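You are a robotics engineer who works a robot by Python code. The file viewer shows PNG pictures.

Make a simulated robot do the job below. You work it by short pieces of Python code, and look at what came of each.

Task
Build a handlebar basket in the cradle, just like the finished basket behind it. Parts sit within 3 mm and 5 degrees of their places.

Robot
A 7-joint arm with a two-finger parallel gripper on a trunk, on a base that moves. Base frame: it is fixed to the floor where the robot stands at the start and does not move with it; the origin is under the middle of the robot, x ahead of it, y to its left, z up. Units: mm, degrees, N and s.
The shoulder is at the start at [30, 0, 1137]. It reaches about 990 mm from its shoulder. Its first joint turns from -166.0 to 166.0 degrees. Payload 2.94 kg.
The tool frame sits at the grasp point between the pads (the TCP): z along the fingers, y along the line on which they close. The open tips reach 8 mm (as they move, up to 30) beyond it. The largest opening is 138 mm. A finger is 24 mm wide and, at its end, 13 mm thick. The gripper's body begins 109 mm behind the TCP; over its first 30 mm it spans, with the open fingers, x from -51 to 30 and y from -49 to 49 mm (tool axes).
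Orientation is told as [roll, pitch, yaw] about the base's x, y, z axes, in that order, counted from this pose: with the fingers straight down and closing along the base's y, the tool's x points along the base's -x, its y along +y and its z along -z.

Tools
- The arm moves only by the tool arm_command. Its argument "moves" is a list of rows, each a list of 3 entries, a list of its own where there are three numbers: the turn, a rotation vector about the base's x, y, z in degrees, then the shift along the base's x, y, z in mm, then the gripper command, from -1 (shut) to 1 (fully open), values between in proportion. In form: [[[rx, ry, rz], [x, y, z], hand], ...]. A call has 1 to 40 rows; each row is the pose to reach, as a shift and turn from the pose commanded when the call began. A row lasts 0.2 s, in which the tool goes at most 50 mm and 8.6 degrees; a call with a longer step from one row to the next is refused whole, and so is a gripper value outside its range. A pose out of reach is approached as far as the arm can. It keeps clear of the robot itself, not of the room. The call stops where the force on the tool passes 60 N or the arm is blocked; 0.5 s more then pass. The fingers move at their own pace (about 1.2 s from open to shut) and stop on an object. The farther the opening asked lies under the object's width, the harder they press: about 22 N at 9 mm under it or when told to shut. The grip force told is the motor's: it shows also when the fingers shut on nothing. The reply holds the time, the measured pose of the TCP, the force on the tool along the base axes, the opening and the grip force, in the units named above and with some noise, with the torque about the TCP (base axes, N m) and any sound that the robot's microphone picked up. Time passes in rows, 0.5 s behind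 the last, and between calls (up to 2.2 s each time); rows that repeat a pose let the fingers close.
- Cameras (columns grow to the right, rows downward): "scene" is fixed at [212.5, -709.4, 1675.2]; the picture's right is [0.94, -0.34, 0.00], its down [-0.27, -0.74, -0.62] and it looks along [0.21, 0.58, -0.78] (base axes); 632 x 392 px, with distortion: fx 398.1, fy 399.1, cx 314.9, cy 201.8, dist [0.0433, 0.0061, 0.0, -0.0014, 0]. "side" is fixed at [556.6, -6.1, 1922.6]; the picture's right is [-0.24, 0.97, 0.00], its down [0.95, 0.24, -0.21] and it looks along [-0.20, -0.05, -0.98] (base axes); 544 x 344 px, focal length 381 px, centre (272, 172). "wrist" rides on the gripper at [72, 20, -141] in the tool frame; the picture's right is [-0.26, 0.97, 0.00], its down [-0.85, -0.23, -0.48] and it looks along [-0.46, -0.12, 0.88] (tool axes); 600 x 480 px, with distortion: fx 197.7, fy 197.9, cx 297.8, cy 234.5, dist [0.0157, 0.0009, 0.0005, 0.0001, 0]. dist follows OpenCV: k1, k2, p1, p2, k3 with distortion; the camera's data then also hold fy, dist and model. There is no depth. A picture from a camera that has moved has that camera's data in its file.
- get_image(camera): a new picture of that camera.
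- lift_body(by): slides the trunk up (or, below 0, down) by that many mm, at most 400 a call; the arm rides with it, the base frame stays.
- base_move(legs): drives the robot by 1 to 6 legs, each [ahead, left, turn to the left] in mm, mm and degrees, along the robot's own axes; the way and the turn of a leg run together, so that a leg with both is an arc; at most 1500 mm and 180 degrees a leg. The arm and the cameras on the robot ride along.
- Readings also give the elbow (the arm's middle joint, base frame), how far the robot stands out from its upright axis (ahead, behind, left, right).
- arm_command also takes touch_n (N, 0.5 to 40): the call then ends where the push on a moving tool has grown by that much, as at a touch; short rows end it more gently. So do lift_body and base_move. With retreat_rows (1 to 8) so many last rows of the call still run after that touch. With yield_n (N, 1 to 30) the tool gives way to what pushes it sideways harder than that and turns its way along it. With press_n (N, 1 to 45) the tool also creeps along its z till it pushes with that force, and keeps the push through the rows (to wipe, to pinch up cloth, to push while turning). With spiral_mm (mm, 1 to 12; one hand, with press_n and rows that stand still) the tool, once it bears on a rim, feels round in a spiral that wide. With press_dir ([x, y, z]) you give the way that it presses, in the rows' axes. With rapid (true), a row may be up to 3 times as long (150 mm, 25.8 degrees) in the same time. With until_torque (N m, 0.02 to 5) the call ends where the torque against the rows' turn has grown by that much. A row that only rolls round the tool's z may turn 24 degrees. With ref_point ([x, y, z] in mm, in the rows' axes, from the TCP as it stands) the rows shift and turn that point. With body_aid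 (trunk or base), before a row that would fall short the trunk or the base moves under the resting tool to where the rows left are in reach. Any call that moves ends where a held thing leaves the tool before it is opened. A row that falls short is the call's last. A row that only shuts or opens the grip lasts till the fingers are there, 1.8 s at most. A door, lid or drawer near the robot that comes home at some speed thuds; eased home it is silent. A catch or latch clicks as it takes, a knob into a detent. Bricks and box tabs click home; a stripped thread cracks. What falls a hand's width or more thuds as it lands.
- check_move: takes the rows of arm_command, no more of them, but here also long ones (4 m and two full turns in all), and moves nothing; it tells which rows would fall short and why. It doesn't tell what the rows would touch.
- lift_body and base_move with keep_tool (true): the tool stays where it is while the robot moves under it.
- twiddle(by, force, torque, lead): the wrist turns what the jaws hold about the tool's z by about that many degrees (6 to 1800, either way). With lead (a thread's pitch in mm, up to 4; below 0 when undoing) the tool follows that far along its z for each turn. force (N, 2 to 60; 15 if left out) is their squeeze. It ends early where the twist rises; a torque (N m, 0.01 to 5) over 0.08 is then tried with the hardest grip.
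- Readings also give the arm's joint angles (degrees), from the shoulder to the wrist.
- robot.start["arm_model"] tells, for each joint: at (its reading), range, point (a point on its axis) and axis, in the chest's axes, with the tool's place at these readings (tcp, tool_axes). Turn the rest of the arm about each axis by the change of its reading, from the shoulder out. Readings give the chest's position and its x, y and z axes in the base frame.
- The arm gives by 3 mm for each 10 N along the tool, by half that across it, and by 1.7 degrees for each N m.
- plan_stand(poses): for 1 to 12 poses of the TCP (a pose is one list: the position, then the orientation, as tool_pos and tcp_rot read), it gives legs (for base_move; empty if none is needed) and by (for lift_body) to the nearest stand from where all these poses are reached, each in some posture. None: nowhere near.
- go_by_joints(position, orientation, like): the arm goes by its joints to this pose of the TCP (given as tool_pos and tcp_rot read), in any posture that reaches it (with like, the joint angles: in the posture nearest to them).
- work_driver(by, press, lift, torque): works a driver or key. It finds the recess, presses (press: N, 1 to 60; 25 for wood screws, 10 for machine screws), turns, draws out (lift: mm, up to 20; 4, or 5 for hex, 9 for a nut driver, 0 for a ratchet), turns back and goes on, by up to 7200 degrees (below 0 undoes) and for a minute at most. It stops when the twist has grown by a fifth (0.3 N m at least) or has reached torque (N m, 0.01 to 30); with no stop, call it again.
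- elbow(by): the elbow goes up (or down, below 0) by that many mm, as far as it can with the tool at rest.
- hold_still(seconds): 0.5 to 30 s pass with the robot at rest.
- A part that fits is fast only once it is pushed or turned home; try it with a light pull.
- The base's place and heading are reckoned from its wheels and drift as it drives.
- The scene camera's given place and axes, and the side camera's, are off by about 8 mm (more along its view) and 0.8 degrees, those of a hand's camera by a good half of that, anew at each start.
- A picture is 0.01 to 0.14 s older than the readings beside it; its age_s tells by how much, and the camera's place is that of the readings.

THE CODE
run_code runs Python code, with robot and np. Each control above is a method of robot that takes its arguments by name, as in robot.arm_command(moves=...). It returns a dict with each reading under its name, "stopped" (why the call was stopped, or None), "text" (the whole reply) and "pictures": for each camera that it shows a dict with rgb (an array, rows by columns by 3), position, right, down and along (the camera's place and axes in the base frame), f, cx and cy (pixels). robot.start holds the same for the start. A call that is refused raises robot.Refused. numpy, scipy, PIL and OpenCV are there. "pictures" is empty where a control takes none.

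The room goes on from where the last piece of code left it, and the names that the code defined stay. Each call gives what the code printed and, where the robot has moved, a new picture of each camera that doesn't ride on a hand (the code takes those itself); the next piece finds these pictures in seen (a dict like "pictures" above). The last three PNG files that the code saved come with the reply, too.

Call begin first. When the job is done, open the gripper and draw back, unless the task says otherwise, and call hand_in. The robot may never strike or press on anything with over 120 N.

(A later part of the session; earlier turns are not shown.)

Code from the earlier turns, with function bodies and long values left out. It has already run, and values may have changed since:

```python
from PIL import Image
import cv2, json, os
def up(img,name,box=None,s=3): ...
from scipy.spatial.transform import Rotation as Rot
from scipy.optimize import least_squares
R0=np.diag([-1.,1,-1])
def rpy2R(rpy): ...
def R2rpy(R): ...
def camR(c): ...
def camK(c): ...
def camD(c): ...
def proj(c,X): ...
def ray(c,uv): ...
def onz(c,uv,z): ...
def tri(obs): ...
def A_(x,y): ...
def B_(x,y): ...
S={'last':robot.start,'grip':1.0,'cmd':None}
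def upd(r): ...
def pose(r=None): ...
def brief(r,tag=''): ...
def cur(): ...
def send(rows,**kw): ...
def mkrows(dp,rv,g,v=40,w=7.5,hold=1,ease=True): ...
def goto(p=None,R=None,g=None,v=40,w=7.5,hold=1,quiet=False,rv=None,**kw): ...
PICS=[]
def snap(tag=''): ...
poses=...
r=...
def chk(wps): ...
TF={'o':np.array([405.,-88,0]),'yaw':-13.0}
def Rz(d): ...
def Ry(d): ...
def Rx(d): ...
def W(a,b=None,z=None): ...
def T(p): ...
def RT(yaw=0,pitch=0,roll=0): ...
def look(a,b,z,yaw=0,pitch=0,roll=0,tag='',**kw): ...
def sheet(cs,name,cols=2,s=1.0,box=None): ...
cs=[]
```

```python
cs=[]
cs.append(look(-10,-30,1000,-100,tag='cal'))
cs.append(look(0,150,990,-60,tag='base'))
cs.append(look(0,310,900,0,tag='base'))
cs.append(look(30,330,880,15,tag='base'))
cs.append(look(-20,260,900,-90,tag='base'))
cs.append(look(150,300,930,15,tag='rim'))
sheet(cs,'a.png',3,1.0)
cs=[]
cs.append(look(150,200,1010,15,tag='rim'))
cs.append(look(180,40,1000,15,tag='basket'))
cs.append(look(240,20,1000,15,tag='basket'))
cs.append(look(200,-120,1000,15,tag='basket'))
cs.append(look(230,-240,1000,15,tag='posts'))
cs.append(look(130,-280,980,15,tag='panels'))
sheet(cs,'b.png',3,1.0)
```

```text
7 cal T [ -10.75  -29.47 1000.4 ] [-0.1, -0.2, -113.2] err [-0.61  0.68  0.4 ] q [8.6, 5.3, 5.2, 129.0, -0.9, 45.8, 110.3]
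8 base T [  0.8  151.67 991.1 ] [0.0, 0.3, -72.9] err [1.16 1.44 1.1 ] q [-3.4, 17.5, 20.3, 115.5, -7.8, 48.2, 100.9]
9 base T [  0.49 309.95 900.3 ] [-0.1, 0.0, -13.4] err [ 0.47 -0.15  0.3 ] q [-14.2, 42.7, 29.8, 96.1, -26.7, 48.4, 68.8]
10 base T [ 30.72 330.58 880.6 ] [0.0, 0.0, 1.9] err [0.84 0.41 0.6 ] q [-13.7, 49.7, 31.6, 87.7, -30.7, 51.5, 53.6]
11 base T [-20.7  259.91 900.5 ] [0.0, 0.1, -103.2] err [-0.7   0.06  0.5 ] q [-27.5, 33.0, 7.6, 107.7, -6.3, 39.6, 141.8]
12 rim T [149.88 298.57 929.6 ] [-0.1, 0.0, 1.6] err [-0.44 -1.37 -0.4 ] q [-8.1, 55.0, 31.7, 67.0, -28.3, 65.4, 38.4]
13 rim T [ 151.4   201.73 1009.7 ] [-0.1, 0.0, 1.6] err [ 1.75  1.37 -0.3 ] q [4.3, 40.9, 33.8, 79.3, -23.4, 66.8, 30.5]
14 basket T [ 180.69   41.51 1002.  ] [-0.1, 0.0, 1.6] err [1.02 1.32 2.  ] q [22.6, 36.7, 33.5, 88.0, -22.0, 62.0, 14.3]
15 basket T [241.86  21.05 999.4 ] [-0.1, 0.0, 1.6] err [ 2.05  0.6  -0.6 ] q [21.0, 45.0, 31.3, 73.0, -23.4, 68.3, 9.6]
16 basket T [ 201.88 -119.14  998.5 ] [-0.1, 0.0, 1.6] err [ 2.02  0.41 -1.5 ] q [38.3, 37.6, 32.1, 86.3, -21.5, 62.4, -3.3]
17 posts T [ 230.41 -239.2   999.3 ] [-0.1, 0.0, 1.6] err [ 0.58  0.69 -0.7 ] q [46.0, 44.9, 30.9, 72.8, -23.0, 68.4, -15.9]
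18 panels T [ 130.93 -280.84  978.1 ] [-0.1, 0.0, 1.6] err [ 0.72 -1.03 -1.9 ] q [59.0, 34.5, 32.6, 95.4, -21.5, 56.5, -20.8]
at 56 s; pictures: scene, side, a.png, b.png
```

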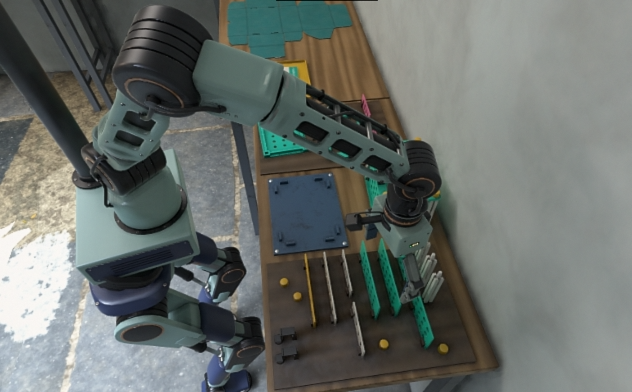

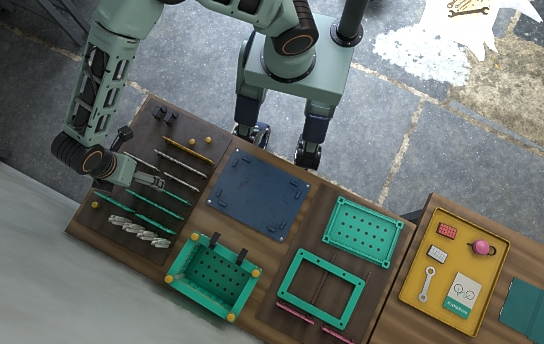

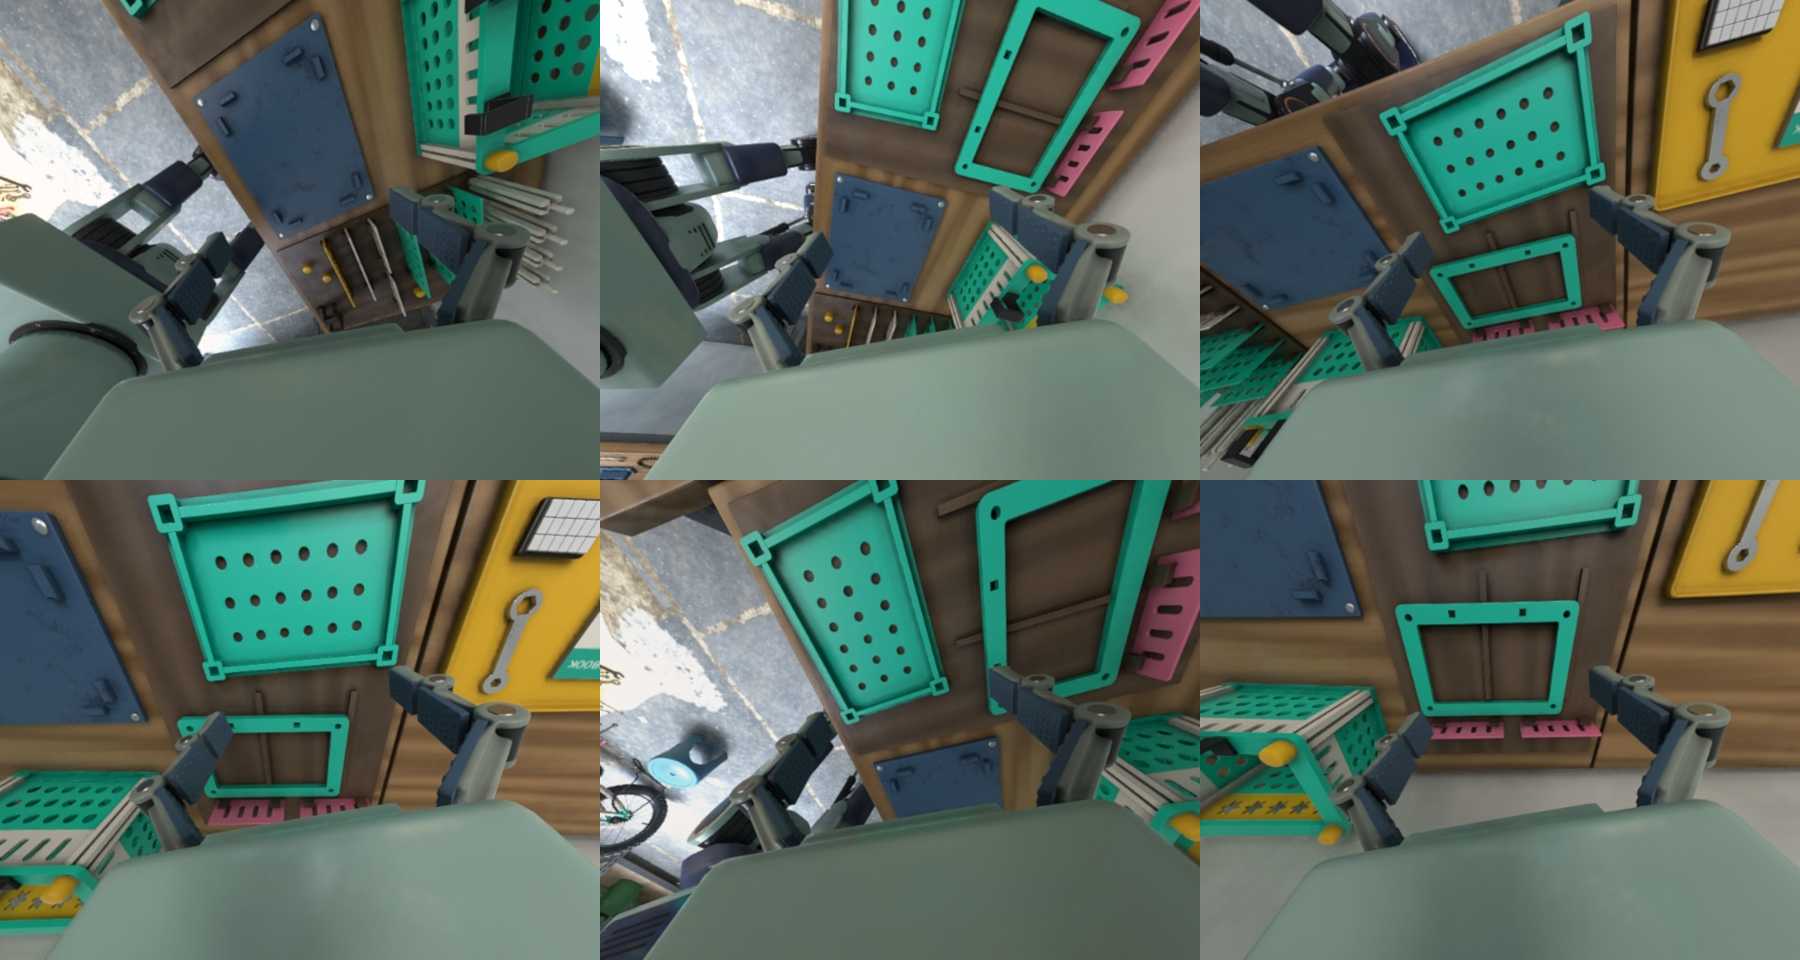

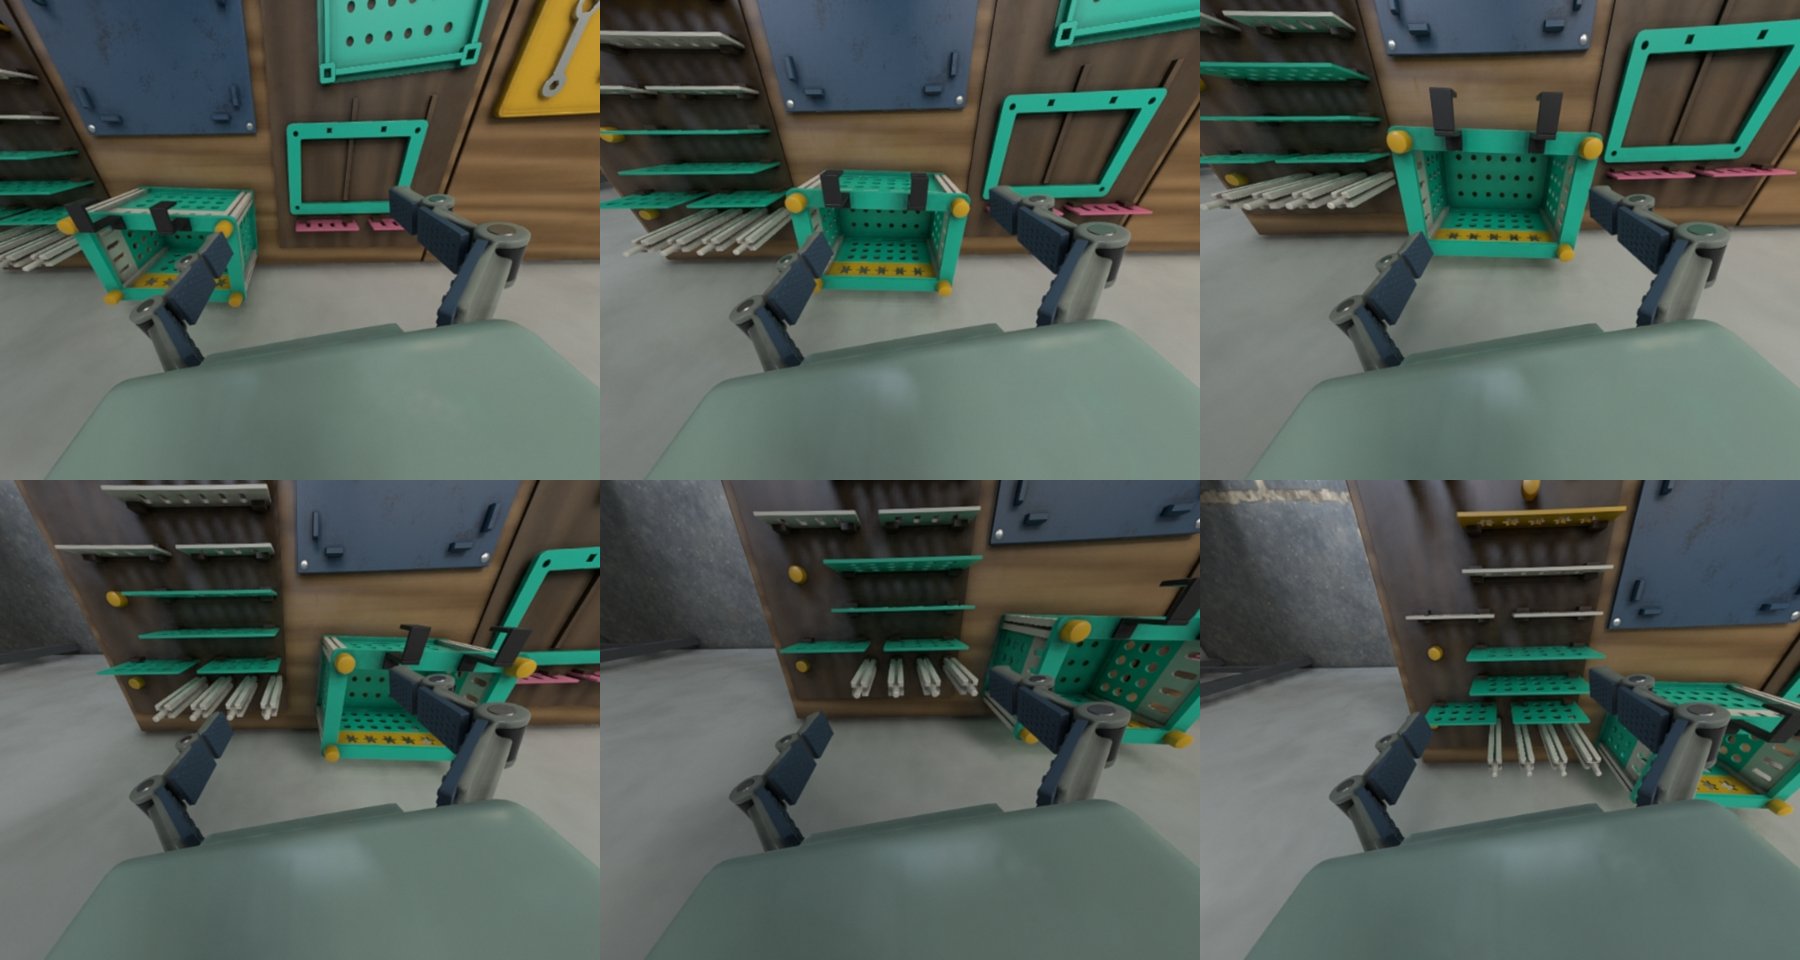

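```python
from scipy import ndimage as ndi
def tealness(rgb):
    f=rgb.astype(float); return f[...,1]-f[...,0]
def holes(c):
    t=tealness(c['rgb']); m=t>70
    lab,n=ndi.label(~m); out=[]
    for i,sl in enumerate(ndi.find_objects(lab)):
        mk=lab[sl]==i+1; ar=mk.sum()
        if 6<ar<400:
            y0,y1,x0,x1=sl[0].start-3,sl[0].stop+3,sl[1].start-3,sl[1].stop+3
            if y0<0 or x0<0 or y1>480 or x1>600: continue
            M=ndi.binary_dilation(lab[y0:y1,x0:x1]==i+1,iterations=2)
            g=c['rgb'][y0:y1,x0:x1,1].astype(float)
            ring=ndi.binary_dilation(M)&~M
            w=np.clip(np.median(g[ring])-g,0,None)*M
            w=np.clip(w/np.percentile(w[M],85)-0.2,0,0.6)
            yy,xx=np.mgrid[y0:y1,x0:x1]
            out.append(((w*xx).sum()/w.sum(),(w*yy).sum()/w.sum(),ar))
    return np.array(out)
def white(c,uv,r=9):
    x,y=int(round(uv[0])),int(round(uv[1]))
    if x<r or y<r or x>599-r or y>479-r: return None
    g=c['rgb'][y-r:y+r+1,x-r:x+r+1].astype(float); m=g.min(2)
    m2=ndi.gaussian_filter(m,1.0); iy,ix=np.unravel_index(m2.argmax(),m.shape)
    if m2.max()<120: return None
    bg=np.percentile(m,30); th=bg+0.35*(m2.max()-bg)
    lab,n=ndi.label(m>th); mk=lab==lab[iy,ix]
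    if mk.sum()>220 or mk[0].any() or mk[-1].any() or mk[:,0].any() or mk[:,-1].any(): return None
    yy,xx=np.mgrid[y-r:y+r+1,x-r:x+r+1]
    return np.array([xx[mk].mean(),yy[mk].mean()])
h=holes(PICS[10]); X=T(onz(PICS[10],h[:,:2],824)); print(np.c_[h,X])
for k,uv in dict(a=(202,110),b=(367,49),c=(248,218),d=(379,183)).items():
    w=white(PICS[1],uv); print(k,w,T(onz(PICS[1],w,826)))
```

```text
[[ 165.44   33.33  188.   -103.88  234.74  824.  ]
 [ 360.82   66.27  147.    -85.39  379.48  824.  ]
 [ 331.96   69.8   138.    -83.52  357.32  824.  ]
 [ 303.51   73.12  133.    -81.68  335.14  824.  ]
 [ 275.53   76.29  125.    -79.84  313.02  824.  ]
 [ 247.85   79.32  121.    -78.    290.9   824.  ]
 [ 220.47   82.24  115.    -76.15  268.82  824.  ]
 [ 358.39  109.02  103.    -57.72  381.69  824.  ]
 [ 331.91  111.98   96.    -55.82  359.52  824.  ]
 [ 305.91  114.71   94.    -54.01  337.45  824.  ]
 [ 280.13  117.4    93.    -52.16  315.29  824.  ]
 [ 254.71  119.91   88.    -50.38  293.22  824.  ]
 [ 229.54  122.48   87.    -48.48  271.16  824.  ]
 [ 383.74  151.24   77.    -24.68  409.8   824.  ]
 [ 356.38  145.05   73.    -30.12  383.86  824.  ]
 [ 331.94  147.51   72.    -28.25  361.75  824.  ]
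 [ 307.83  149.82   69.    -26.45  339.63  824.  ]
 [ 284.12  152.03   70.    -24.68  317.65  824.  ]
 [ 260.52  154.32   70.    -22.79  295.55  824.  ]
 [ 237.3   156.56   67.    -20.89  273.62  824.  ]
 [ 387.09  174.94   53.     -3.28  417.42  824.  ]
 [ 213.39  189.92   32.     10.62  244.63  824.  ]
 [ 296.31  244.2    12.     75.2   328.1   824.  ]
 [ 337.62  245.86   13.     77.69  376.61  824.  ]
 [ 189.32  248.12    9.     79.9   201.99  824.  ]
 [  33.24  309.31   30.    177.33  -35.37  824.  ]
 [  48.01  310.18    9.    179.6   -17.34  824.  ]
 [  12.97  322.92   52.    203.81  -78.93  824.  ]
 [  32.    322.73   28.    204.36  -53.55  824.  ]
 [  50.14  322.92   24.    205.64  -29.46  824.  ]
 [  69.82  322.29   15.    205.17   -1.89  824.  ]
 [  86.71  322.64   18.    206.65   21.04  824.  ]
 [ 102.94  323.     13.    208.07   43.38  824.  ]
 [  51.41  337.97   22.    239.34  -46.87  824.  ]
 [  69.33  338.5    33.    241.63  -21.88  824.  ]
 [   6.03  340.38   10.    242.13 -113.73  824.  ]
 [ 144.71  346.31   24.    264.74   83.03  824.  ]
 [ 149.63  355.22   34.    288.65   82.49  824.  ]
 [ 134.75  359.6    27.    300.07   53.88  824.  ]]
a [200.1  110.31] [[ -94.09 -104.29  826.  ]]
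b [367.8  48.2] [[-97.49 120.47 826.  ]]
c [248.  217.5] [[  69.75 -101.8   826.  ]]
d [378.42 182.45] [[ 67.63 121.73 826.  ]]
at 56 s; pictures: none, as the robot has not moved
```

```python
X0=[x for x,hh in zip(X,h) if -90<x[0]<-15 and 260<x[1]<390]
X0=W(np.array(X0)); print(len(X0))
SC0=W(np.array([[-94,-104,826],[-97.5,120.5,826],[70,-102,826],[68,122,826]]))
XA=np.r_[X0,SC0]
def gather(XA,camf=lambda c:c,tol=8):
    obs=[]
    for c in PICS[1:]:
        cc=camf(c); hh=holes(c); uv=proj(cc,XA); dz=(XA-cc['position'])@camR(cc)[:,2]
        if len(hh):
            XX=onz(cc,hh[:,:2],XA[0,2])
            for j in range(18):
                d=np.linalg.norm(XX-XA[j],axis=1); k=d.argmin()
                if d[k]<tol and dz[j]>50 and hh[k,2]>15: obs.append((c['id'],j,hh[k,:2]))
        for j in range(18,22):
            if dz[j]>50 and np.linalg.norm((uv[j]-[298,234]))<380:
                w=white(c,uv[j],12)
                if w is not None and np.linalg.norm(w-uv[j])<7: obs.append((c['id'],j,w))
    return obs
def corr(c,d):
    R=camR(c); cc=dict(c); R2=R@Rot.from_rotvec(d[3:6],degrees=True).as_matrix()
    cc['position']=c['position']+R@d[:3]; cc['right'],cc['down'],cc['along']=R2.T
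    return cc
def BA(obs,XA,d0=np.zeros(6)):
    ids=sorted(set(o[0] for o in obs))
    by={i:[o for o in obs if o[0]==i] for i in ids}
    def res(x):
        XX=x[6:].reshape(-1,3); out=[]
        for i in ids:
            cc=corr(PICS[i],x[:6]); o=by[i]
            out.append((proj(cc,XX[[k[1] for k in o]])-np.array([k[2] for k in o])).ravel())
        return np.concatenate(out)
    s=least_squares(res,np.r_[d0,XA.ravel()],loss='soft_l1',f_scale=0.4)
    r=res(s.x).reshape(-1,2); k=0
    for i in ids:
        n=len(by[i]); print(i,n,'mean',r[k:k+n].mean(0),'rms',np.sqrt((r[k:k+n]**2).sum(1).mean()).round(2)); k+=n
    return s.x[:6],s.x[6:].reshape(-1,3)
obs=gather(XA); d,XB=BA(obs,XA); print(d); print(T(XB))
obs=gather(XB,lambda c:corr(c,d),4); d,XB=BA(obs,XB,d); print(d); print(T(XB))
```

```text
18
1 10 mean [-0.49 -0.35] rms 1.14
3 17 mean [-0.18  0.31] rms 1.39
4 1 mean [ 2.24 -1.17] rms 2.52
5 4 mean [0.05 0.05] rms 0.63
6 3 mean [-0.3   1.87] rms 1.92
7 1 mean [1.9  2.23] rms 2.93
9 18 mean [ 0.47 -0.2 ] rms 0.74
10 18 mean [-0.36  0.03] rms 0.47
13 3 mean [ 1.98 -1.9 ] rms 4.64
14 2 mean [-0.08 -0.05] rms 0.34
[-0.86  0.18 -1.59 -0.87 -1.15 -0.19]
[[ -83.17  375.29  821.5 ]
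 [ -81.67  352.96  820.51]
 [ -79.94  330.37  821.08]
 [ -78.2   307.89  821.69]
 [ -76.48  285.42  822.29]
 [ -74.66  263.22  823.32]
 [ -55.17  377.33  821.81]
 [ -53.51  355.02  820.94]
 [ -51.81  332.52  821.52]
 [ -50.1   310.04  822.01]
 [ -48.29  287.74  823.07]
 [ -46.56  265.37  823.57]
 [ -24.94  384.07  800.6 ]
 [ -24.    357.96  815.15]
 [ -21.08  335.09  802.31]
 [ -22.05  312.46  823.82]
 [ -20.29  289.91  823.32]
 [ -18.51  267.61  823.77]
 [ -96.17 -118.82  810.17]
 [ -95.97  115.05  818.06]
 [  78.24 -117.3   812.24]
 [  77.38  120.08  808.4 ]]
1 12 mean [-0.5  -0.44] rms 1.12
2 1 mean [-0.84  0.51] rms 0.98
3 16 mean [-0.01  1.22] rms 1.48
4 4 mean [ 0.86 -1.  ] rms 1.49
5 4 mean [ 0.1  -0.05] rms 0.63
6 3 mean [-0.29  0.3 ] rms 0.58
7 3 mean [0.95 0.83] rms 1.39
8 6 mean [-0.33 -4.41] rms 5.78
9 15 mean [0.68 0.08] rms 0.72
10 16 mean [-0.29 -0.22] rms 0.6
12 1 mean [0.79 0.37] rms 0.88
13 2 mean [-0.04  0.31] rms 0.83
14 2 mean [-0.07  0.42] rms 0.56
15 2 mean [-0.58 -0.13] rms 1.05
16 2 mean [ 1.18 -0.12] rms 1.75
17 1 mean [ 0.57 -0.6 ] rms 0.83
18 1 mean [ 0.07 -0.74] rms 0.74
[-2.19  0.97 -0.49 -0.9  -0.59 -0.04]
[[ -81.67  375.45  822.84]
 [ -79.84  352.99  824.95]
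 [ -78.11  330.93  824.95]
 [ -76.44  308.36  823.82]
 [ -74.69  286.26  824.12]
 [ -72.89  264.96  825.61]
 [ -53.87  377.52  823.29]
 [ -52.31  355.07  825.07]
 [ -50.42  333.21  825.79]
 [ -48.63  310.87  825.66]
 [ -46.86  288.82  825.64]
 [ -45.14  267.    825.57]
 [ -21.77  430.7   835.64]
 [ -99.55  222.99  819.84]
 [  10.99  287.36  818.7 ]
 [ -21.11  313.4   826.51]
 [ -19.3   291.21  825.62]
 [ -17.45  269.18  825.58]
 [ -94.27 -115.77  810.21]
 [ -95.77  118.93  810.52]
 [  80.71 -116.4   807.6 ]
 [  78.74  121.77  807.7 ]]
at 56 s; pictures: none, as the robot has not moved
```

```python
man={1:[(200,110),(368,48),(248,217),(378,182)],
3:[(146,34),(381,109),(163,206),(330,243)],
4:[(345,32),(367,212),(212,84),(273,235)],
5:[(232,176),(372,134),(260,272),(392,242)],
7:[(255,233),(201,103),(368,196),(315,27)],
8:[(233,284),(239,181),(305,299),(340,204)]}
SC=[]
for j in range(4):
    ob=[(PICS[i],white(PICS[i],man[i][j],7)) for i in man]
    ob=[o for o in ob if o[1] is not None]
    x,e=tri(ob); SC.append(x); print(T(x),np.array(e))
SC=np.array(SC)
idx=[k for k,x in enumerate(X) if -90<x[0]<-15 and 260<x[1]<390]
H0=onz(PICS[10],h[idx,:2],809)
for i in (3,5,9,10,11,4,8):
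    hh=holes(PICS[i]); XX=onz(PICS[i],hh[:,:2],809)
    D=XX[None]-H0[:,None]; k=np.linalg.norm(D,axis=2).argmin(1)
    print(i,np.median(D[np.arange(18),k],0))
```

```text
[-108.31 -129.91  761.4 ] [2.66 2.95 1.02]
[-101.97  128.15  791.86] [3.4  3.52 3.61 3.85 4.35 4.13]
[  86.22 -122.39  780.75] [1.67 4.   3.32 2.38 3.35]
[ 78.95 129.59 794.1 ] [1.53 0.62 2.81 2.7  3.45]
3 [-2.73 -5.23  0.  ]
5 [-0.15  2.21  0.  ]
9 [ 2.47 -0.16  0.  ]
10 [0. 0. 0.]
11 [11.25 -4.21  0.  ]
4 [-3.61 10.01  0.  ]
8 [8.67 0.24 0.  ]
at 56 s; pictures: none, as the robot has not moved
```

```python
obs=[]
for i in man:
    for j in range(4):
        w=white(PICS[i],man[i][j],7)
        if w is not None: obs.append((i,j,w))
        else: print('miss',i,j)
d,SB=BA(obs,SC); print(d); print(T(SB))
for z in (800,805,810,815,820):
  H0=onz(corr(PICS[10],d),h[idx,:2],z); o=[]
  for i in (3,5,9,11,4,8):
    hh=holes(PICS[i]); XX=onz(corr(PICS[i],d),hh[:,:2],z)
    D=XX[None]-H0[:,None]; k=np.linalg.norm(D,axis=2).argmin(1)
    o.append(np.median(D[np.arange(18),k],0)[:2])
  print(z,np.array(o).ravel())
```

```text
miss 3 0
miss 7 0
miss 7 3
miss 8 0
miss 8 2
1 4 mean [-0.03 -0.27] rms 0.31
3 3 mean [0.29 0.05] rms 0.38
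4 4 mean [-0.2   0.04] rms 0.28
5 4 mean [-0.13  0.04] rms 0.21
7 2 mean [0.23 0.14] rms 0.4
8 2 mean [0.08 0.16] rms 0.23
[-3.24  6.25  0.53 -0.04 -0.26  0.3 ]
[[ -92.48 -113.61  816.82]
 [ -96.18  122.63  806.14]
 [  79.76 -114.7   810.1 ]
 [  79.8   122.94  806.71]]
800 [ 3.92  7.83  2.08  7.57  2.43 -1.78 -1.24 -2.42 -3.02 -2.5   1.17  3.19]
805 [ 2.37  2.4   1.31  2.99  1.8  -1.67 -0.53 -2.52 -4.03  2.06  1.2   1.46]
810 [ 0.68 -3.12  0.52 -1.64  1.18 -1.55  0.15 -2.62 -3.27 -3.64  1.06 -0.42]
815 [-1.02 -8.46 -0.25 -6.14  0.54 -1.43  0.83 -2.67 -2.71 -9.62  0.72 -2.61]
820 [  0.67   8.62  -1.01 -10.5   -0.09  -1.31   1.51  -2.72  -1.96   7.9    0.36  -4.81]
at 56 s; pictures: none, as the robot has not moved
```

```python
H0=onz(corr(PICS[10],d),h[idx,:2],808)
SB[:,2]=808
XA=np.r_[H0,SB]
def white(c,uv,r=9):
    x,y=int(round(uv[0])),int(round(uv[1]))
    if x<r or y<r or x>599-r or y>479-r: return None
    g=c['rgb'][y-r:y+r+1,x-r:x+r+1].astype(float); m=g.min(2)
    m2=ndi.gaussian_filter(m,1.0); yy,xx=np.mgrid[y-r:y+r+1,x-r:x+r+1]
    m2=m2*(np.hypot(xx-uv[0],yy-uv[1])<5)
    iy,ix=np.unravel_index(m2.argmax(),m.shape)
    if m2.max()<110: return None
    bg=np.percentile(m,30); th=bg+0.35*(m2.max()-bg)
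    lab,n=ndi.label(m>th); mk=lab==lab[iy,ix]
    if lab[iy,ix]==0 or mk.sum()>220 or mk[0].any() or mk[-1].any() or mk[:,0].any() or mk[:,-1].any(): return None
    return np.array([xx[mk].mean(),yy[mk].mean()])
obs=gather(XA,lambda c:corr(c,d),6); d,XB=BA(obs,XA,d); print(d)
obs=gather(XB,lambda c:corr(c,d),3); d,XB=BA(obs,XB,d); print(d); print(T(XB))
```

```text
1 16 mean [ 0.28 -0.23] rms 0.45
2 1 mean [-0.37  0.04] rms 0.37
3 19 mean [0.55 0.34] rms 0.69
4 4 mean [-0.18 -0.47] rms 0.55
5 22 mean [-0.62 -0.07] rms 0.7
6 3 mean [-0.41 -0.09] rms 0.42
7 4 mean [ 0.62 -0.17] rms 0.72
8 14 mean [0.13 0.53] rms 0.85
9 19 mean [ 0.2  -0.96] rms 1.13
10 20 mean [-0.31  0.59] rms 0.74
11 19 mean [ 0.04 -0.2 ] rms 0.31
12 2 mean [ 0.55 -0.58] rms 0.88
13 8 mean [-0.58 -0.21] rms 0.69
14 2 mean [-0.03  0.22] rms 0.22
15 2 mean [-0.33 -0.04] rms 0.73
16 2 mean [0.47 0.65] rms 0.83
17 1 mean [0.26 0.45] rms 0.52
18 1 mean [-0.38 -0.59] rms 0.7
[-5.62  4.6  -1.99 -0.56  0.13  0.13]
1 16 mean [ 0.28 -0.24] rms 0.46
2 1 mean [-0.28  0.04] rms 0.29
3 19 mean [0.54 0.35] rms 0.69
4 4 mean [-0.17 -0.48] rms 0.56
5 22 mean [-0.63 -0.08] rms 0.71
6 3 mean [-0.39 -0.11] rms 0.41
7 4 mean [ 0.61 -0.19] rms 0.71
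8 14 mean [0.   0.54] rms 0.61
9 19 mean [ 0.2  -0.95] rms 1.13
10 20 mean [-0.31  0.59] rms 0.75
11 19 mean [ 0.04 -0.2 ] rms 0.31
12 2 mean [ 0.54 -0.49] rms 0.8
13 8 mean [-0.58 -0.22] rms 0.68
14 2 mean [-0.    0.23] rms 0.23
15 2 mean [-0.3  -0.03] rms 0.68
16 2 mean [0.46 0.66] rms 0.84
17 1 mean [0.25 0.45] rms 0.52
18 1 mean [-0.44 -0.65] rms 0.79
[-5.63  4.58 -1.98 -0.57  0.13  0.13]
[[ -82.76  377.6   812.9 ]
 [ -80.93  353.92  812.49]
 [ -78.99  330.15  812.27]
 [ -77.03  306.51  812.24]
 [ -75.13  282.65  811.57]
 [ -73.18  258.72  811.24]
 [ -52.93  380.    812.97]
 [ -51.03  356.3   812.35]
 [ -49.08  332.52  812.12]
 [ -47.15  308.9   811.83]
 [ -45.2   285.02  811.56]
 [ -43.24  261.15  811.37]
 [ -23.02  382.43  813.11]
 [ -21.05  358.68  812.98]
 [ -19.07  335.12  812.71]
 [ -17.21  311.44  811.8 ]
 [ -15.28  287.52  811.69]
 [ -13.13  263.6   811.83]
 [ -92.73 -115.69  812.58]
 [ -95.81  121.08  809.65]
 [  81.28 -115.    809.75]
 [  79.02  122.85  810.68]]
at 56 s; pictures: none, as the robot has not moved
```

```python
def corr2(c,d,k=None,e=None):
    cc=corr(c,d)
    if k is not None:
        cc['f']=c['f']*(1+k[0]/100); cc['fy']=c['fy']*(1+k[0]/100); cc['cx']=c['cx']+k[1]; cc['cy']=c['cy']+k[2]
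    if e is not None:
        Rr=Rot.from_rotvec(e[3:],degrees=True).as_matrix()
        piv=c['tp']
        cc['position']=piv+Rr@(cc['position']-piv)+e[:3]
        cc['right'],cc['down'],cc['along']=(Rr@camR(cc)).T
    return cc
def BA2(obs,XA,d0,sp=1.0,sr=0.1,sk=(0.5,1.5,1.5),verbose=True):
    ids=sorted(set(o[0] for o in obs)); by={i:[o for o in obs if o[0]==i] for i in ids}
    n=len(XA)*3
    def res(x):
        XX=x[9:9+n].reshape(-1,3); E=x[9+n:].reshape(-1,6); out=[]
        for i,e in zip(ids,E):
            cc=corr2(PICS[i],x[:6],x[6:9],e); o=by[i]
            sg=np.array([0.12 if k[1]<18 else 0.3 for k in o])[:,None]
            out.append(((proj(cc,XX[[k[1] for k in o]])-np.array([k[2] for k in o]))/sg).ravel())
        out.append((E/np.array([sp]*3+[sr]*3)).ravel()); out.append(x[6:9]/np.array(sk))
        return np.concatenate(out)
    s=least_squares(res,np.r_[d0,0,0,0,XA.ravel(),np.zeros(6*len(ids))],loss='soft_l1',f_scale=2)
    x=s.x; E=x[9+n:].reshape(-1,6); r=res(x); k=0
    cov=np.linalg.inv(s.jac.T@s.jac)
    for i,e in zip(ids,E):
        m=len(by[i])*2
        if verbose: print(i,m//2,e,np.sqrt((r[k:k+m]**2).mean()).round(2))
        k+=m
    print('cost',s.cost,'d',x[:9],'sd',np.sqrt(np.diag(cov))[:9])
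    return x[:6],x[6:9],x[9:9+n].reshape(-1,3)
d1,k1,X1=BA2(obs,XB,d); print(T(X1))
d2,k2,X2=BA2(obs,XB,d,sk=(1e-3,)*3,verbose=False)
d3,k3,X3=BA2(obs,XB,d,sp=0.2,sr=0.2,sk=(1e-3,)*3,verbose=True)
```

```text
1 16 [-0.42  0.77 -0.61  0.01 -0.03 -0.02] 0.42
2 1 [ 0.17  0.13 -0.13  0.   -0.01 -0.  ] 0.04
3 19 [ 0.43  0.89 -0.09  0.03  0.    0.06] 0.31
4 4 [ 0.16 -0.45  0.03 -0.01  0.   -0.04] 0.21
5 22 [-0.16 -0.16 -0.63 -0.01  0.01 -0.06] 0.29
6 3 [-0.68 -0.04  0.22 -0.    0.02 -0.01] 0.16
7 4 [ 0.52 -0.27 -0.87 -0.02 -0.01  0.01] 0.28
8 14 [-0.14 -0.91  0.21 -0.    0.02  0.07] 0.23
9 19 [-0.93  0.61  1.17  0.01  0.03  0.01] 0.37
10 20 [ 0.37 -0.6  -0.32 -0.    0.01 -0.  ] 0.3
11 19 [ 0.01  0.37 -0.14 -0.01  0.01  0.09] 0.27
12 2 [ 0.05  0.41 -0.22 -0.   -0.01 -0.05] 0.2
13 8 [-0.18 -0.84  0.16 -0.03  0.01  0.02] 0.26
14 2 [ 0.3  -0.18  0.02 -0.01 -0.01  0.02] 0.12
15 2 [ 0.32 -0.47  0.94 -0.03  0.02 -0.05] 0.47
16 2 [ 0.6   0.34  0.39  0.03 -0.01 -0.04] 0.2
17 1 [ 0.23  0.39  0.13  0.02 -0.01 -0.01] 0.13
18 1 [-0.76 -0.   -0.14 -0.    0.02  0.02] 0.21
cost 22.463662844313895 d [-5.11  3.87 -0.47 -0.46 -0.06  0.1   0.11 -0.55 -0.2 ] sd [0.66 1.67 3.07 0.12 0.08 0.08 0.31 0.22 0.41]
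[[ -82.96  378.29  809.57]
 [ -81.02  354.35  809.52]
 [ -79.04  330.38  809.6 ]
 [ -77.13  306.48  809.56]
 [ -75.17  282.6   809.6 ]
 [ -73.23  258.65  809.47]
 [ -53.05  380.72  809.53]
 [ -51.09  356.75  809.55]
 [ -49.14  332.82  809.54]
 [ -47.21  308.94  809.5 ]
 [ -45.26  285.01  809.48]
 [ -43.3   261.11  809.46]
 [ -23.14  383.11  809.52]
 [ -21.22  359.16  809.55]
 [ -19.25  335.26  809.47]
 [ -17.32  311.42  809.42]
 [ -15.38  287.45  809.46]
 [ -13.39  263.56  809.42]
 [ -93.21 -116.22  808.98]
 [ -95.71  121.18  808.68]
 [  81.16 -114.88  808.56]
 [  79.06  122.85  808.84]]
cost 26.266556309948786 d [-4.35  4.52 -0.83 -0.44 -0.07  0.09  0.   -0.   -0.  ] sd [0.57 1.6  2.82 0.08 0.08 0.08 0.   0.   0.  ]
1 16 [-0.07  0.32 -0.16  0.01  0.02  0.01] 0.57
2 1 [-0.01 -0.01  0.01 -0.03  0.05  0.01] 0.08
3 19 [ 0.12  0.38  0.08  0.09 -0.02  0.05] 0.43
4 4 [-0.02 -0.05  0.03 -0.14  0.09 -0.03] 0.33
5 22 [-0.04 -0.13 -0.13 -0.05  0.08 -0.06] 0.36
6 3 [-0.04 -0.03  0.04 -0.13  0.1  -0.02] 0.41
7 4 [ 0.05 -0.05 -0.09 -0.32 -0.11  0.01] 0.62
8 14 [ 0.03 -0.27  0.16 -0.24 -0.01  0.12] 0.51
9 19 [-0.15  0.22  0.36  0.31  0.59  0.04] 0.52
10 20 [-0.02 -0.49 -0.25 -0.03 -0.12  0.02] 0.39
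11 19 [ 0.01  0.22 -0.13  0.05 -0.02  0.13] 0.36
12 2 [ 0.02  0.04 -0.    0.08 -0.06 -0.14] 0.09
13 8 [ 0.01 -0.14  0.05 -0.15  0.02  0.04] 0.45
14 2 [ 0.03 -0.02  0.   -0.09 -0.1   0.01] 0.14
15 2 [ 0.05 -0.04  0.06 -0.2   0.02 -0.09] 0.92
16 2 [ 0.04  0.    0.01  0.08 -0.12 -0.12] 0.2
17 1 [ 0.01  0.02  0.01  0.09 -0.02 -0.07] 0.15
18 1 [-0.04  0.01 -0.    0.01  0.12  0.12] 0.29
cost 52.120996601614564 d [-4.45  4.9  -1.18 -0.4  -0.1   0.07  0.   -0.   -0.  ] sd [0.34 0.81 1.31 0.09 0.08 0.06 0.   0.   0.  ]
at 56 s; pictures: none, as the robot has not moved
```

```python
CAL={'d':d1.copy(),'k':k1.copy()}
SCW=X1[18:].copy(); HW=X1[:18].copy()
o=SCW.mean(0); TF['o']=np.array([o[0],o[1],0]); TF['yaw']=-12.48
print(TF, T(SCW))
EP={}
def C(i):
    c=PICS[i] if isinstance(i,(int,np.integer)) else i
    return corr2(c,CAL['d'],CAL['k'],EP.get(c['id']))
from PIL import ImageDraw
def ortho(i,z,ar,br,s=4,grid=10,name=None,marks=None):
    # rows: a decreasing downward (far at top), cols: b decreasing to right (left at left)
    c=C(i); aa=np.arange(ar[1],ar[0],-1/s); bb=np.arange(br[1],br[0],-1/s)
    A,B=np.meshgrid(aa,bb,indexing='ij')
    X=W(np.c_[A.ravel(),B.ravel(),np.full(A.size,z)])
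    im=Image.fromarray(samp(c,X,A.shape))
    dr=ImageDraw.Draw(im)
    if grid:
        for a in np.arange(np.ceil(ar[0]/grid)*grid,ar[1],grid):
            y=(ar[1]-a)*s; dr.line([(0,y),(6,y)],fill=(255,255,0)); dr.text((8,y-5),'%d'%a,fill=(255,255,0))
            for b in np.arange(np.ceil(br[0]/grid)*grid,br[1],grid):
                x=(br[1]-b)*s; dr.ellipse([x-1,y-1,x+1,y+1],fill=(255,0,0))
        for b in np.arange(np.ceil(br[0]/grid)*grid,br[1],grid):
            x=(br[1]-b)*s; dr.line([(x,0),(x,6)],fill=(255,255,0)); dr.text((x-10,8),'%d'%b,fill=(255,255,0))
    if marks is not None:
        for a,b in marks:
            x=(br[1]-b)*s;y=(ar[1]-a)*s; dr.line([(x-6,y),(x+6,y)],fill=(255,0,255)); dr.line([(x,y-6),(x,y+6)],fill=(255,0,255))
    if name: im.save(name)
    return im
def fproj(c,X):
    Y=(X-c['position'])@camR(c); z=np.maximum(Y[:,2],1e-3); x=Y[:,0]/z;y=Y[:,1]/z
    k=camD(c); r2=x*x+y*y; f=1+k[0]*r2+k[1]*r2*r2
    u=x*f+2*k[2]*x*y+k[3]*(r2+2*x*x); v=y*f+k[2]*(r2+2*y*y)+2*k[3]*x*y
    return np.c_[u*c['f']+c['cx'],v*c.get('fy',c['f'])+c['cy']]
def samp(c,X,shape,gain=1.0):
    uv=np.clip(fproj(c,X),-1e4,1e4).astype(np.float32)
    o=cv2.remap(c['rgb'],uv[:,0].reshape(shape),uv[:,1].reshape(shape),cv2.INTER_CUBIC)
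    return o
def cat(ims,name,cols=None):
    cols=cols or len(ims); w=max(i.width for i in ims);h=max(i.height for i in ims)
    o=Image.new('RGB',((w+4)*cols,(h+4)*((len(ims)+cols-1)//cols)))
    for k,i in enumerate(ims): o.paste(i,((k%cols)*(w+4),(k//cols)*(h+4)))
    o.save(name)
def crop(i,box,s=5,name=None,gamma=1.0,ticks=True,marks=None):
    c=PICS[i] if isinstance(i,(int,np.integer)) else i
    a=c['rgb']
    if gamma!=1: a=(255*(a/255.)**gamma).astype(np.uint8)
    im=Image.fromarray(a).crop(box); im=im.resize((im.width*s,im.height*s),Image.BICUBIC)
    dr=ImageDraw.Draw(im)
    if ticks:
        for x in range(-(-box[0]//10)*10,box[2],10):
            X=(x-box[0]+.5)*s; dr.line([(X,0),(X,6)],fill=(255,255,0)); dr.text((X-8,7),str(x),fill=(255,255,0))
        for y in range(-(-box[1]//10)*10,box[3],10):
            Y=(y-box[1]+.5)*s; dr.line([(0,Y),(6,Y)],fill=(255,255,0)); dr.text((8,Y-5),str(y),fill=(255,255,0))
    if marks is not None:
        for u,v in marks:
            x=(u-box[0]+.5)*s;y=(v-box[1]+.5)*s; dr.line([(x-5,y),(x+5,y)],fill=(255,0,255)); dr.line([(x,y-5),(x,y+5)],fill=(255,0,255))
    if name: im.save(name)
    return im
crop(15,(170,70,420,280),5,'a.png',0.7)
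crop(17,(170,130,410,260),6,'b.png',0.8)
crop(10,(130,0,440,215),5,'c.png')
```

```text
{'o': array([398.74, -83.24,   0.  ]), 'yaw': -12.48} [[ -87.12 -118.67  808.98]
 [ -87.46  118.75  808.68]
 [  87.26 -118.91  808.56]
 [  87.32  118.83  808.84]]
at 56 s; pictures: a.png, b.png, c.png
```

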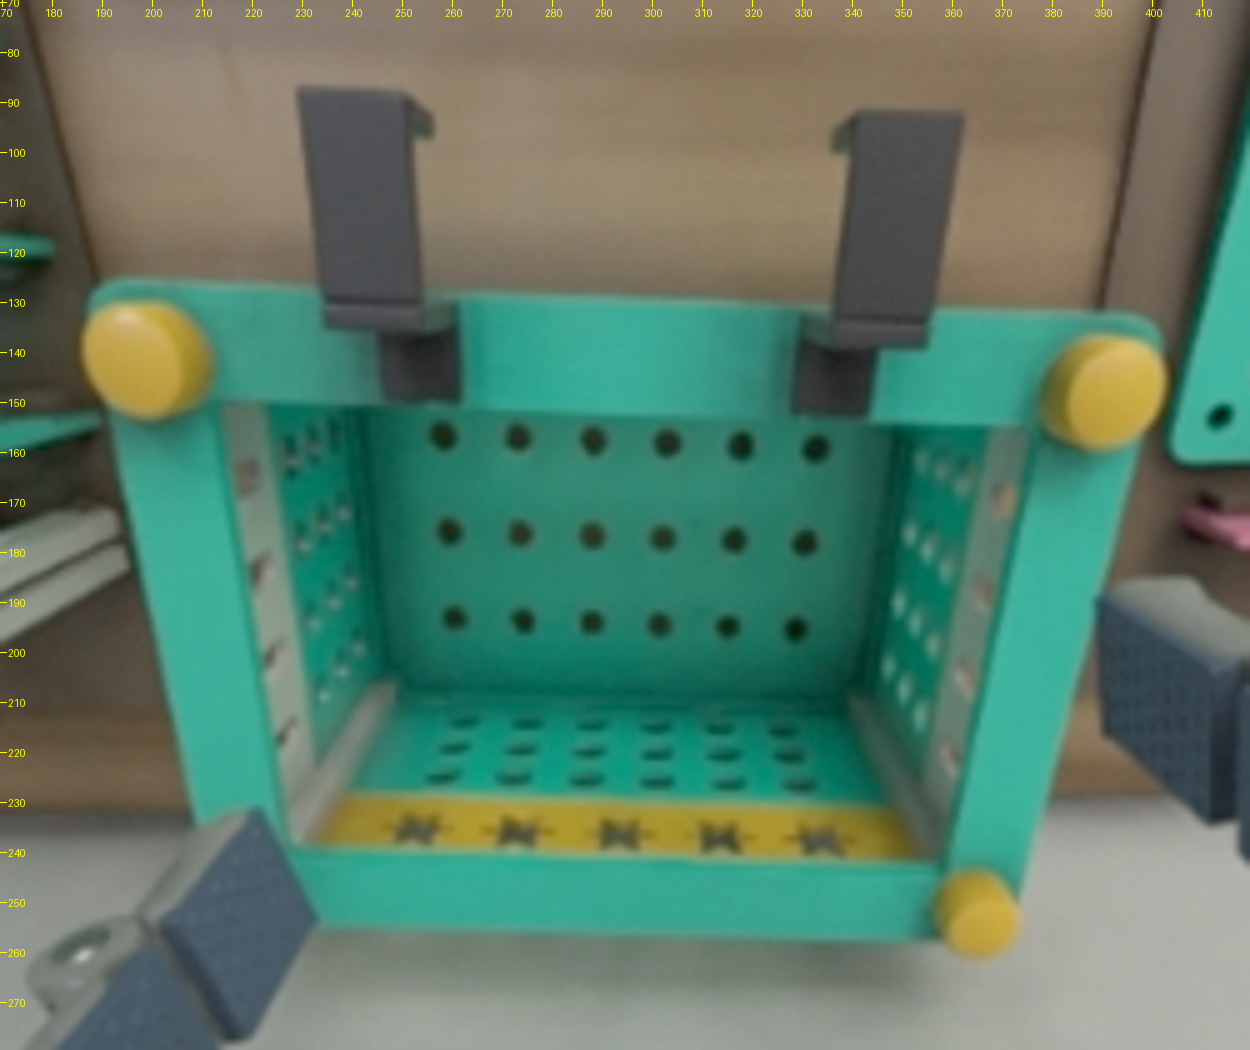

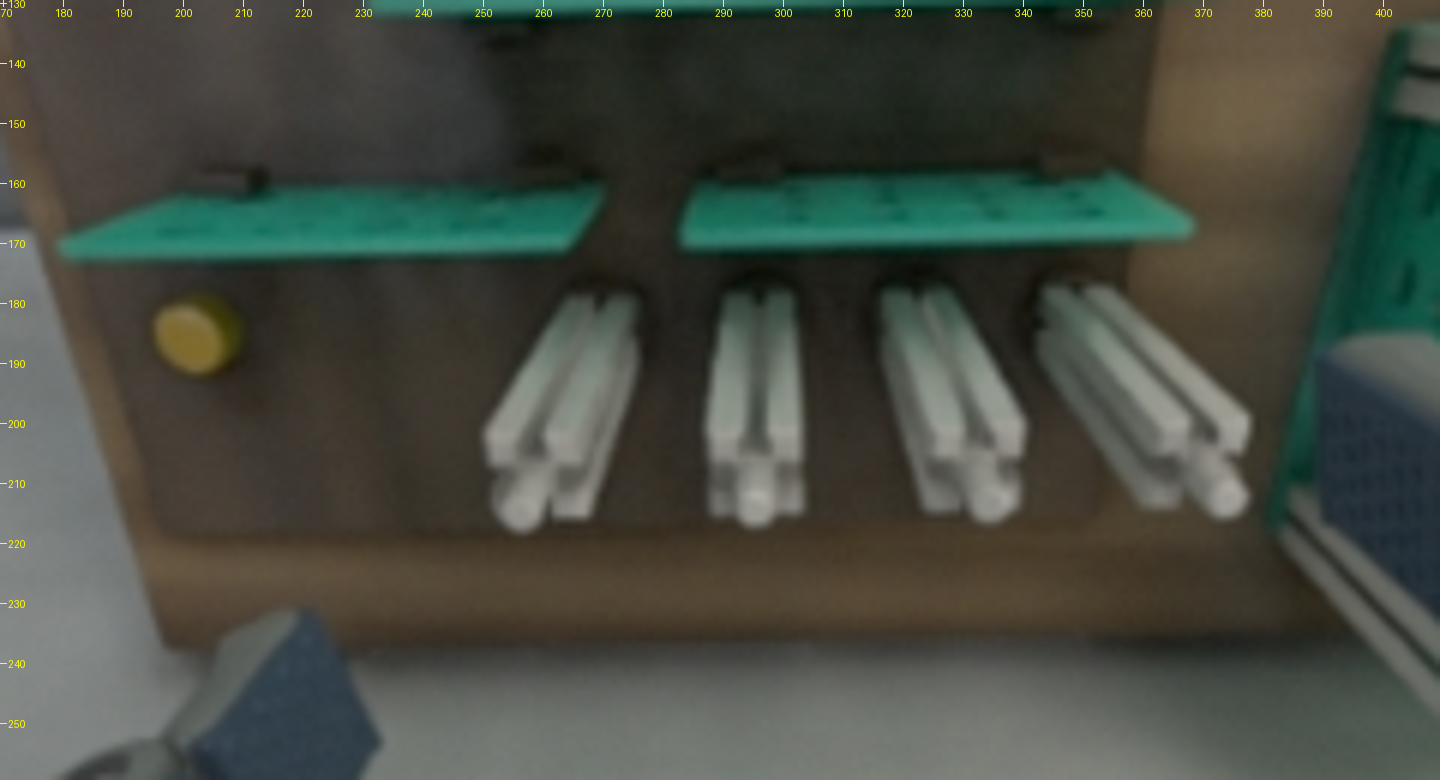

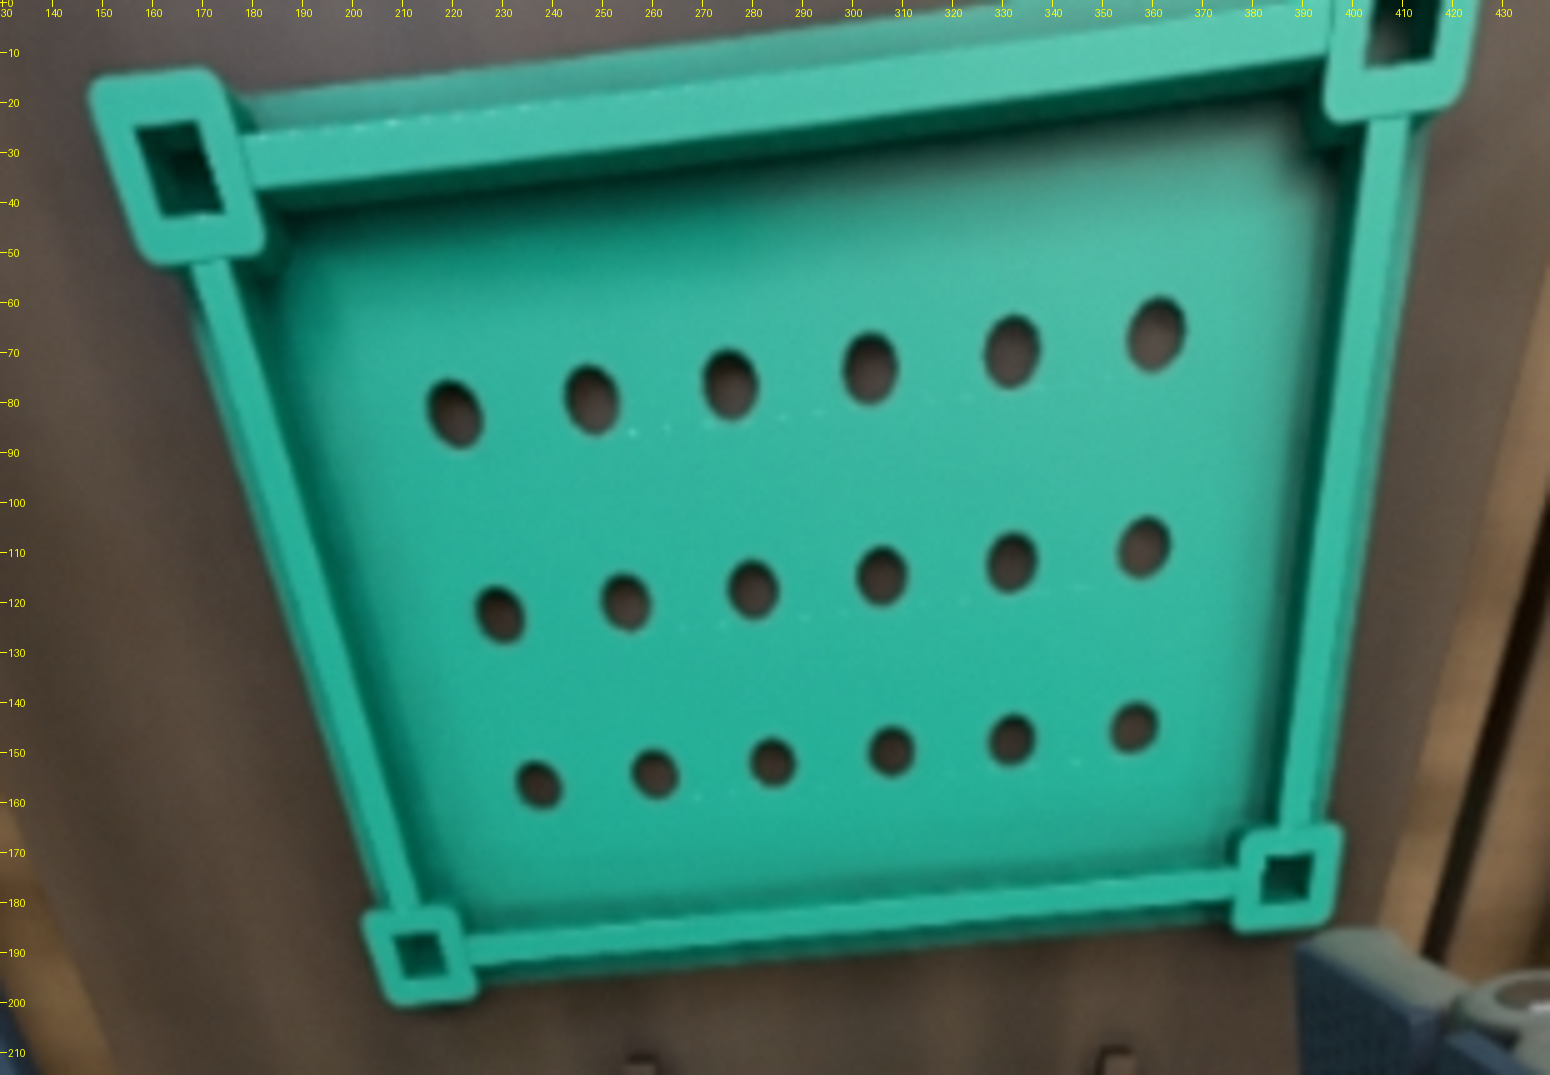

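```python
cs=[]
cs.append(look(40,-260,940,15,tag='strips'))
cs.append(look(-10,-370,880,15,tag='hooks'))
cs.append(look(-40,-310,900,-80,tag='hooks'))
cs.append(look(90,-280,980,-75,tag='strips'))
cs.append(look(190,-230,990,-75,tag='posts'))
cs.append(look(170,-400,980,15,tag='caps'))
sheet(cs,'a.png',3,1.0)
```

```text
19 strips T [  39.2  -259.63  940.6 ] [-0.2, 0.0, 2.1] err [-0.7   0.54  0.6 ] q [64.5, 25.4, 32.3, 117.9, -20.2, 42.0, -21.9]
20 hooks T [  -8.87 -370.54  879.3 ] [-0.2, 0.0, 2.1] err [ 0.99 -0.77 -0.7 ] q [76.0, 34.6, 27.4, 115.4, -26.5, 36.0, -33.2]
21 hooks T [ -39.86 -309.18  901.3 ] [0.2, -0.2, -92.5] err [0.31 0.77 1.3 ] q [54.5, 22.4, 5.9, 127.3, -4.6, 30.3, 47.1]
22 strips T [  87.45 -280.49  979.4 ] [0.2, -0.2, -87.9] err [-2.6   0.07 -0.6 ] q [43.4, 24.7, 7.9, 105.6, -4.3, 49.8, 54.1]
23 posts T [ 190.8  -229.66  991.  ] [0.0, 0.0, -87.7] err [0.86 0.16 1.  ] q [34.6, 34.9, 9.8, 86.2, -6.7, 59.4, 64.5]
24 caps T [ 170.02 -399.97  980.7 ] [0.1, 0.1, 2.3] err [0.02 0.02 0.7 ] q [59.9, 46.0, 26.9, 72.7, -20.8, 66.2, -34.3]
at 72 s; pictures: scene, side, a.png
```

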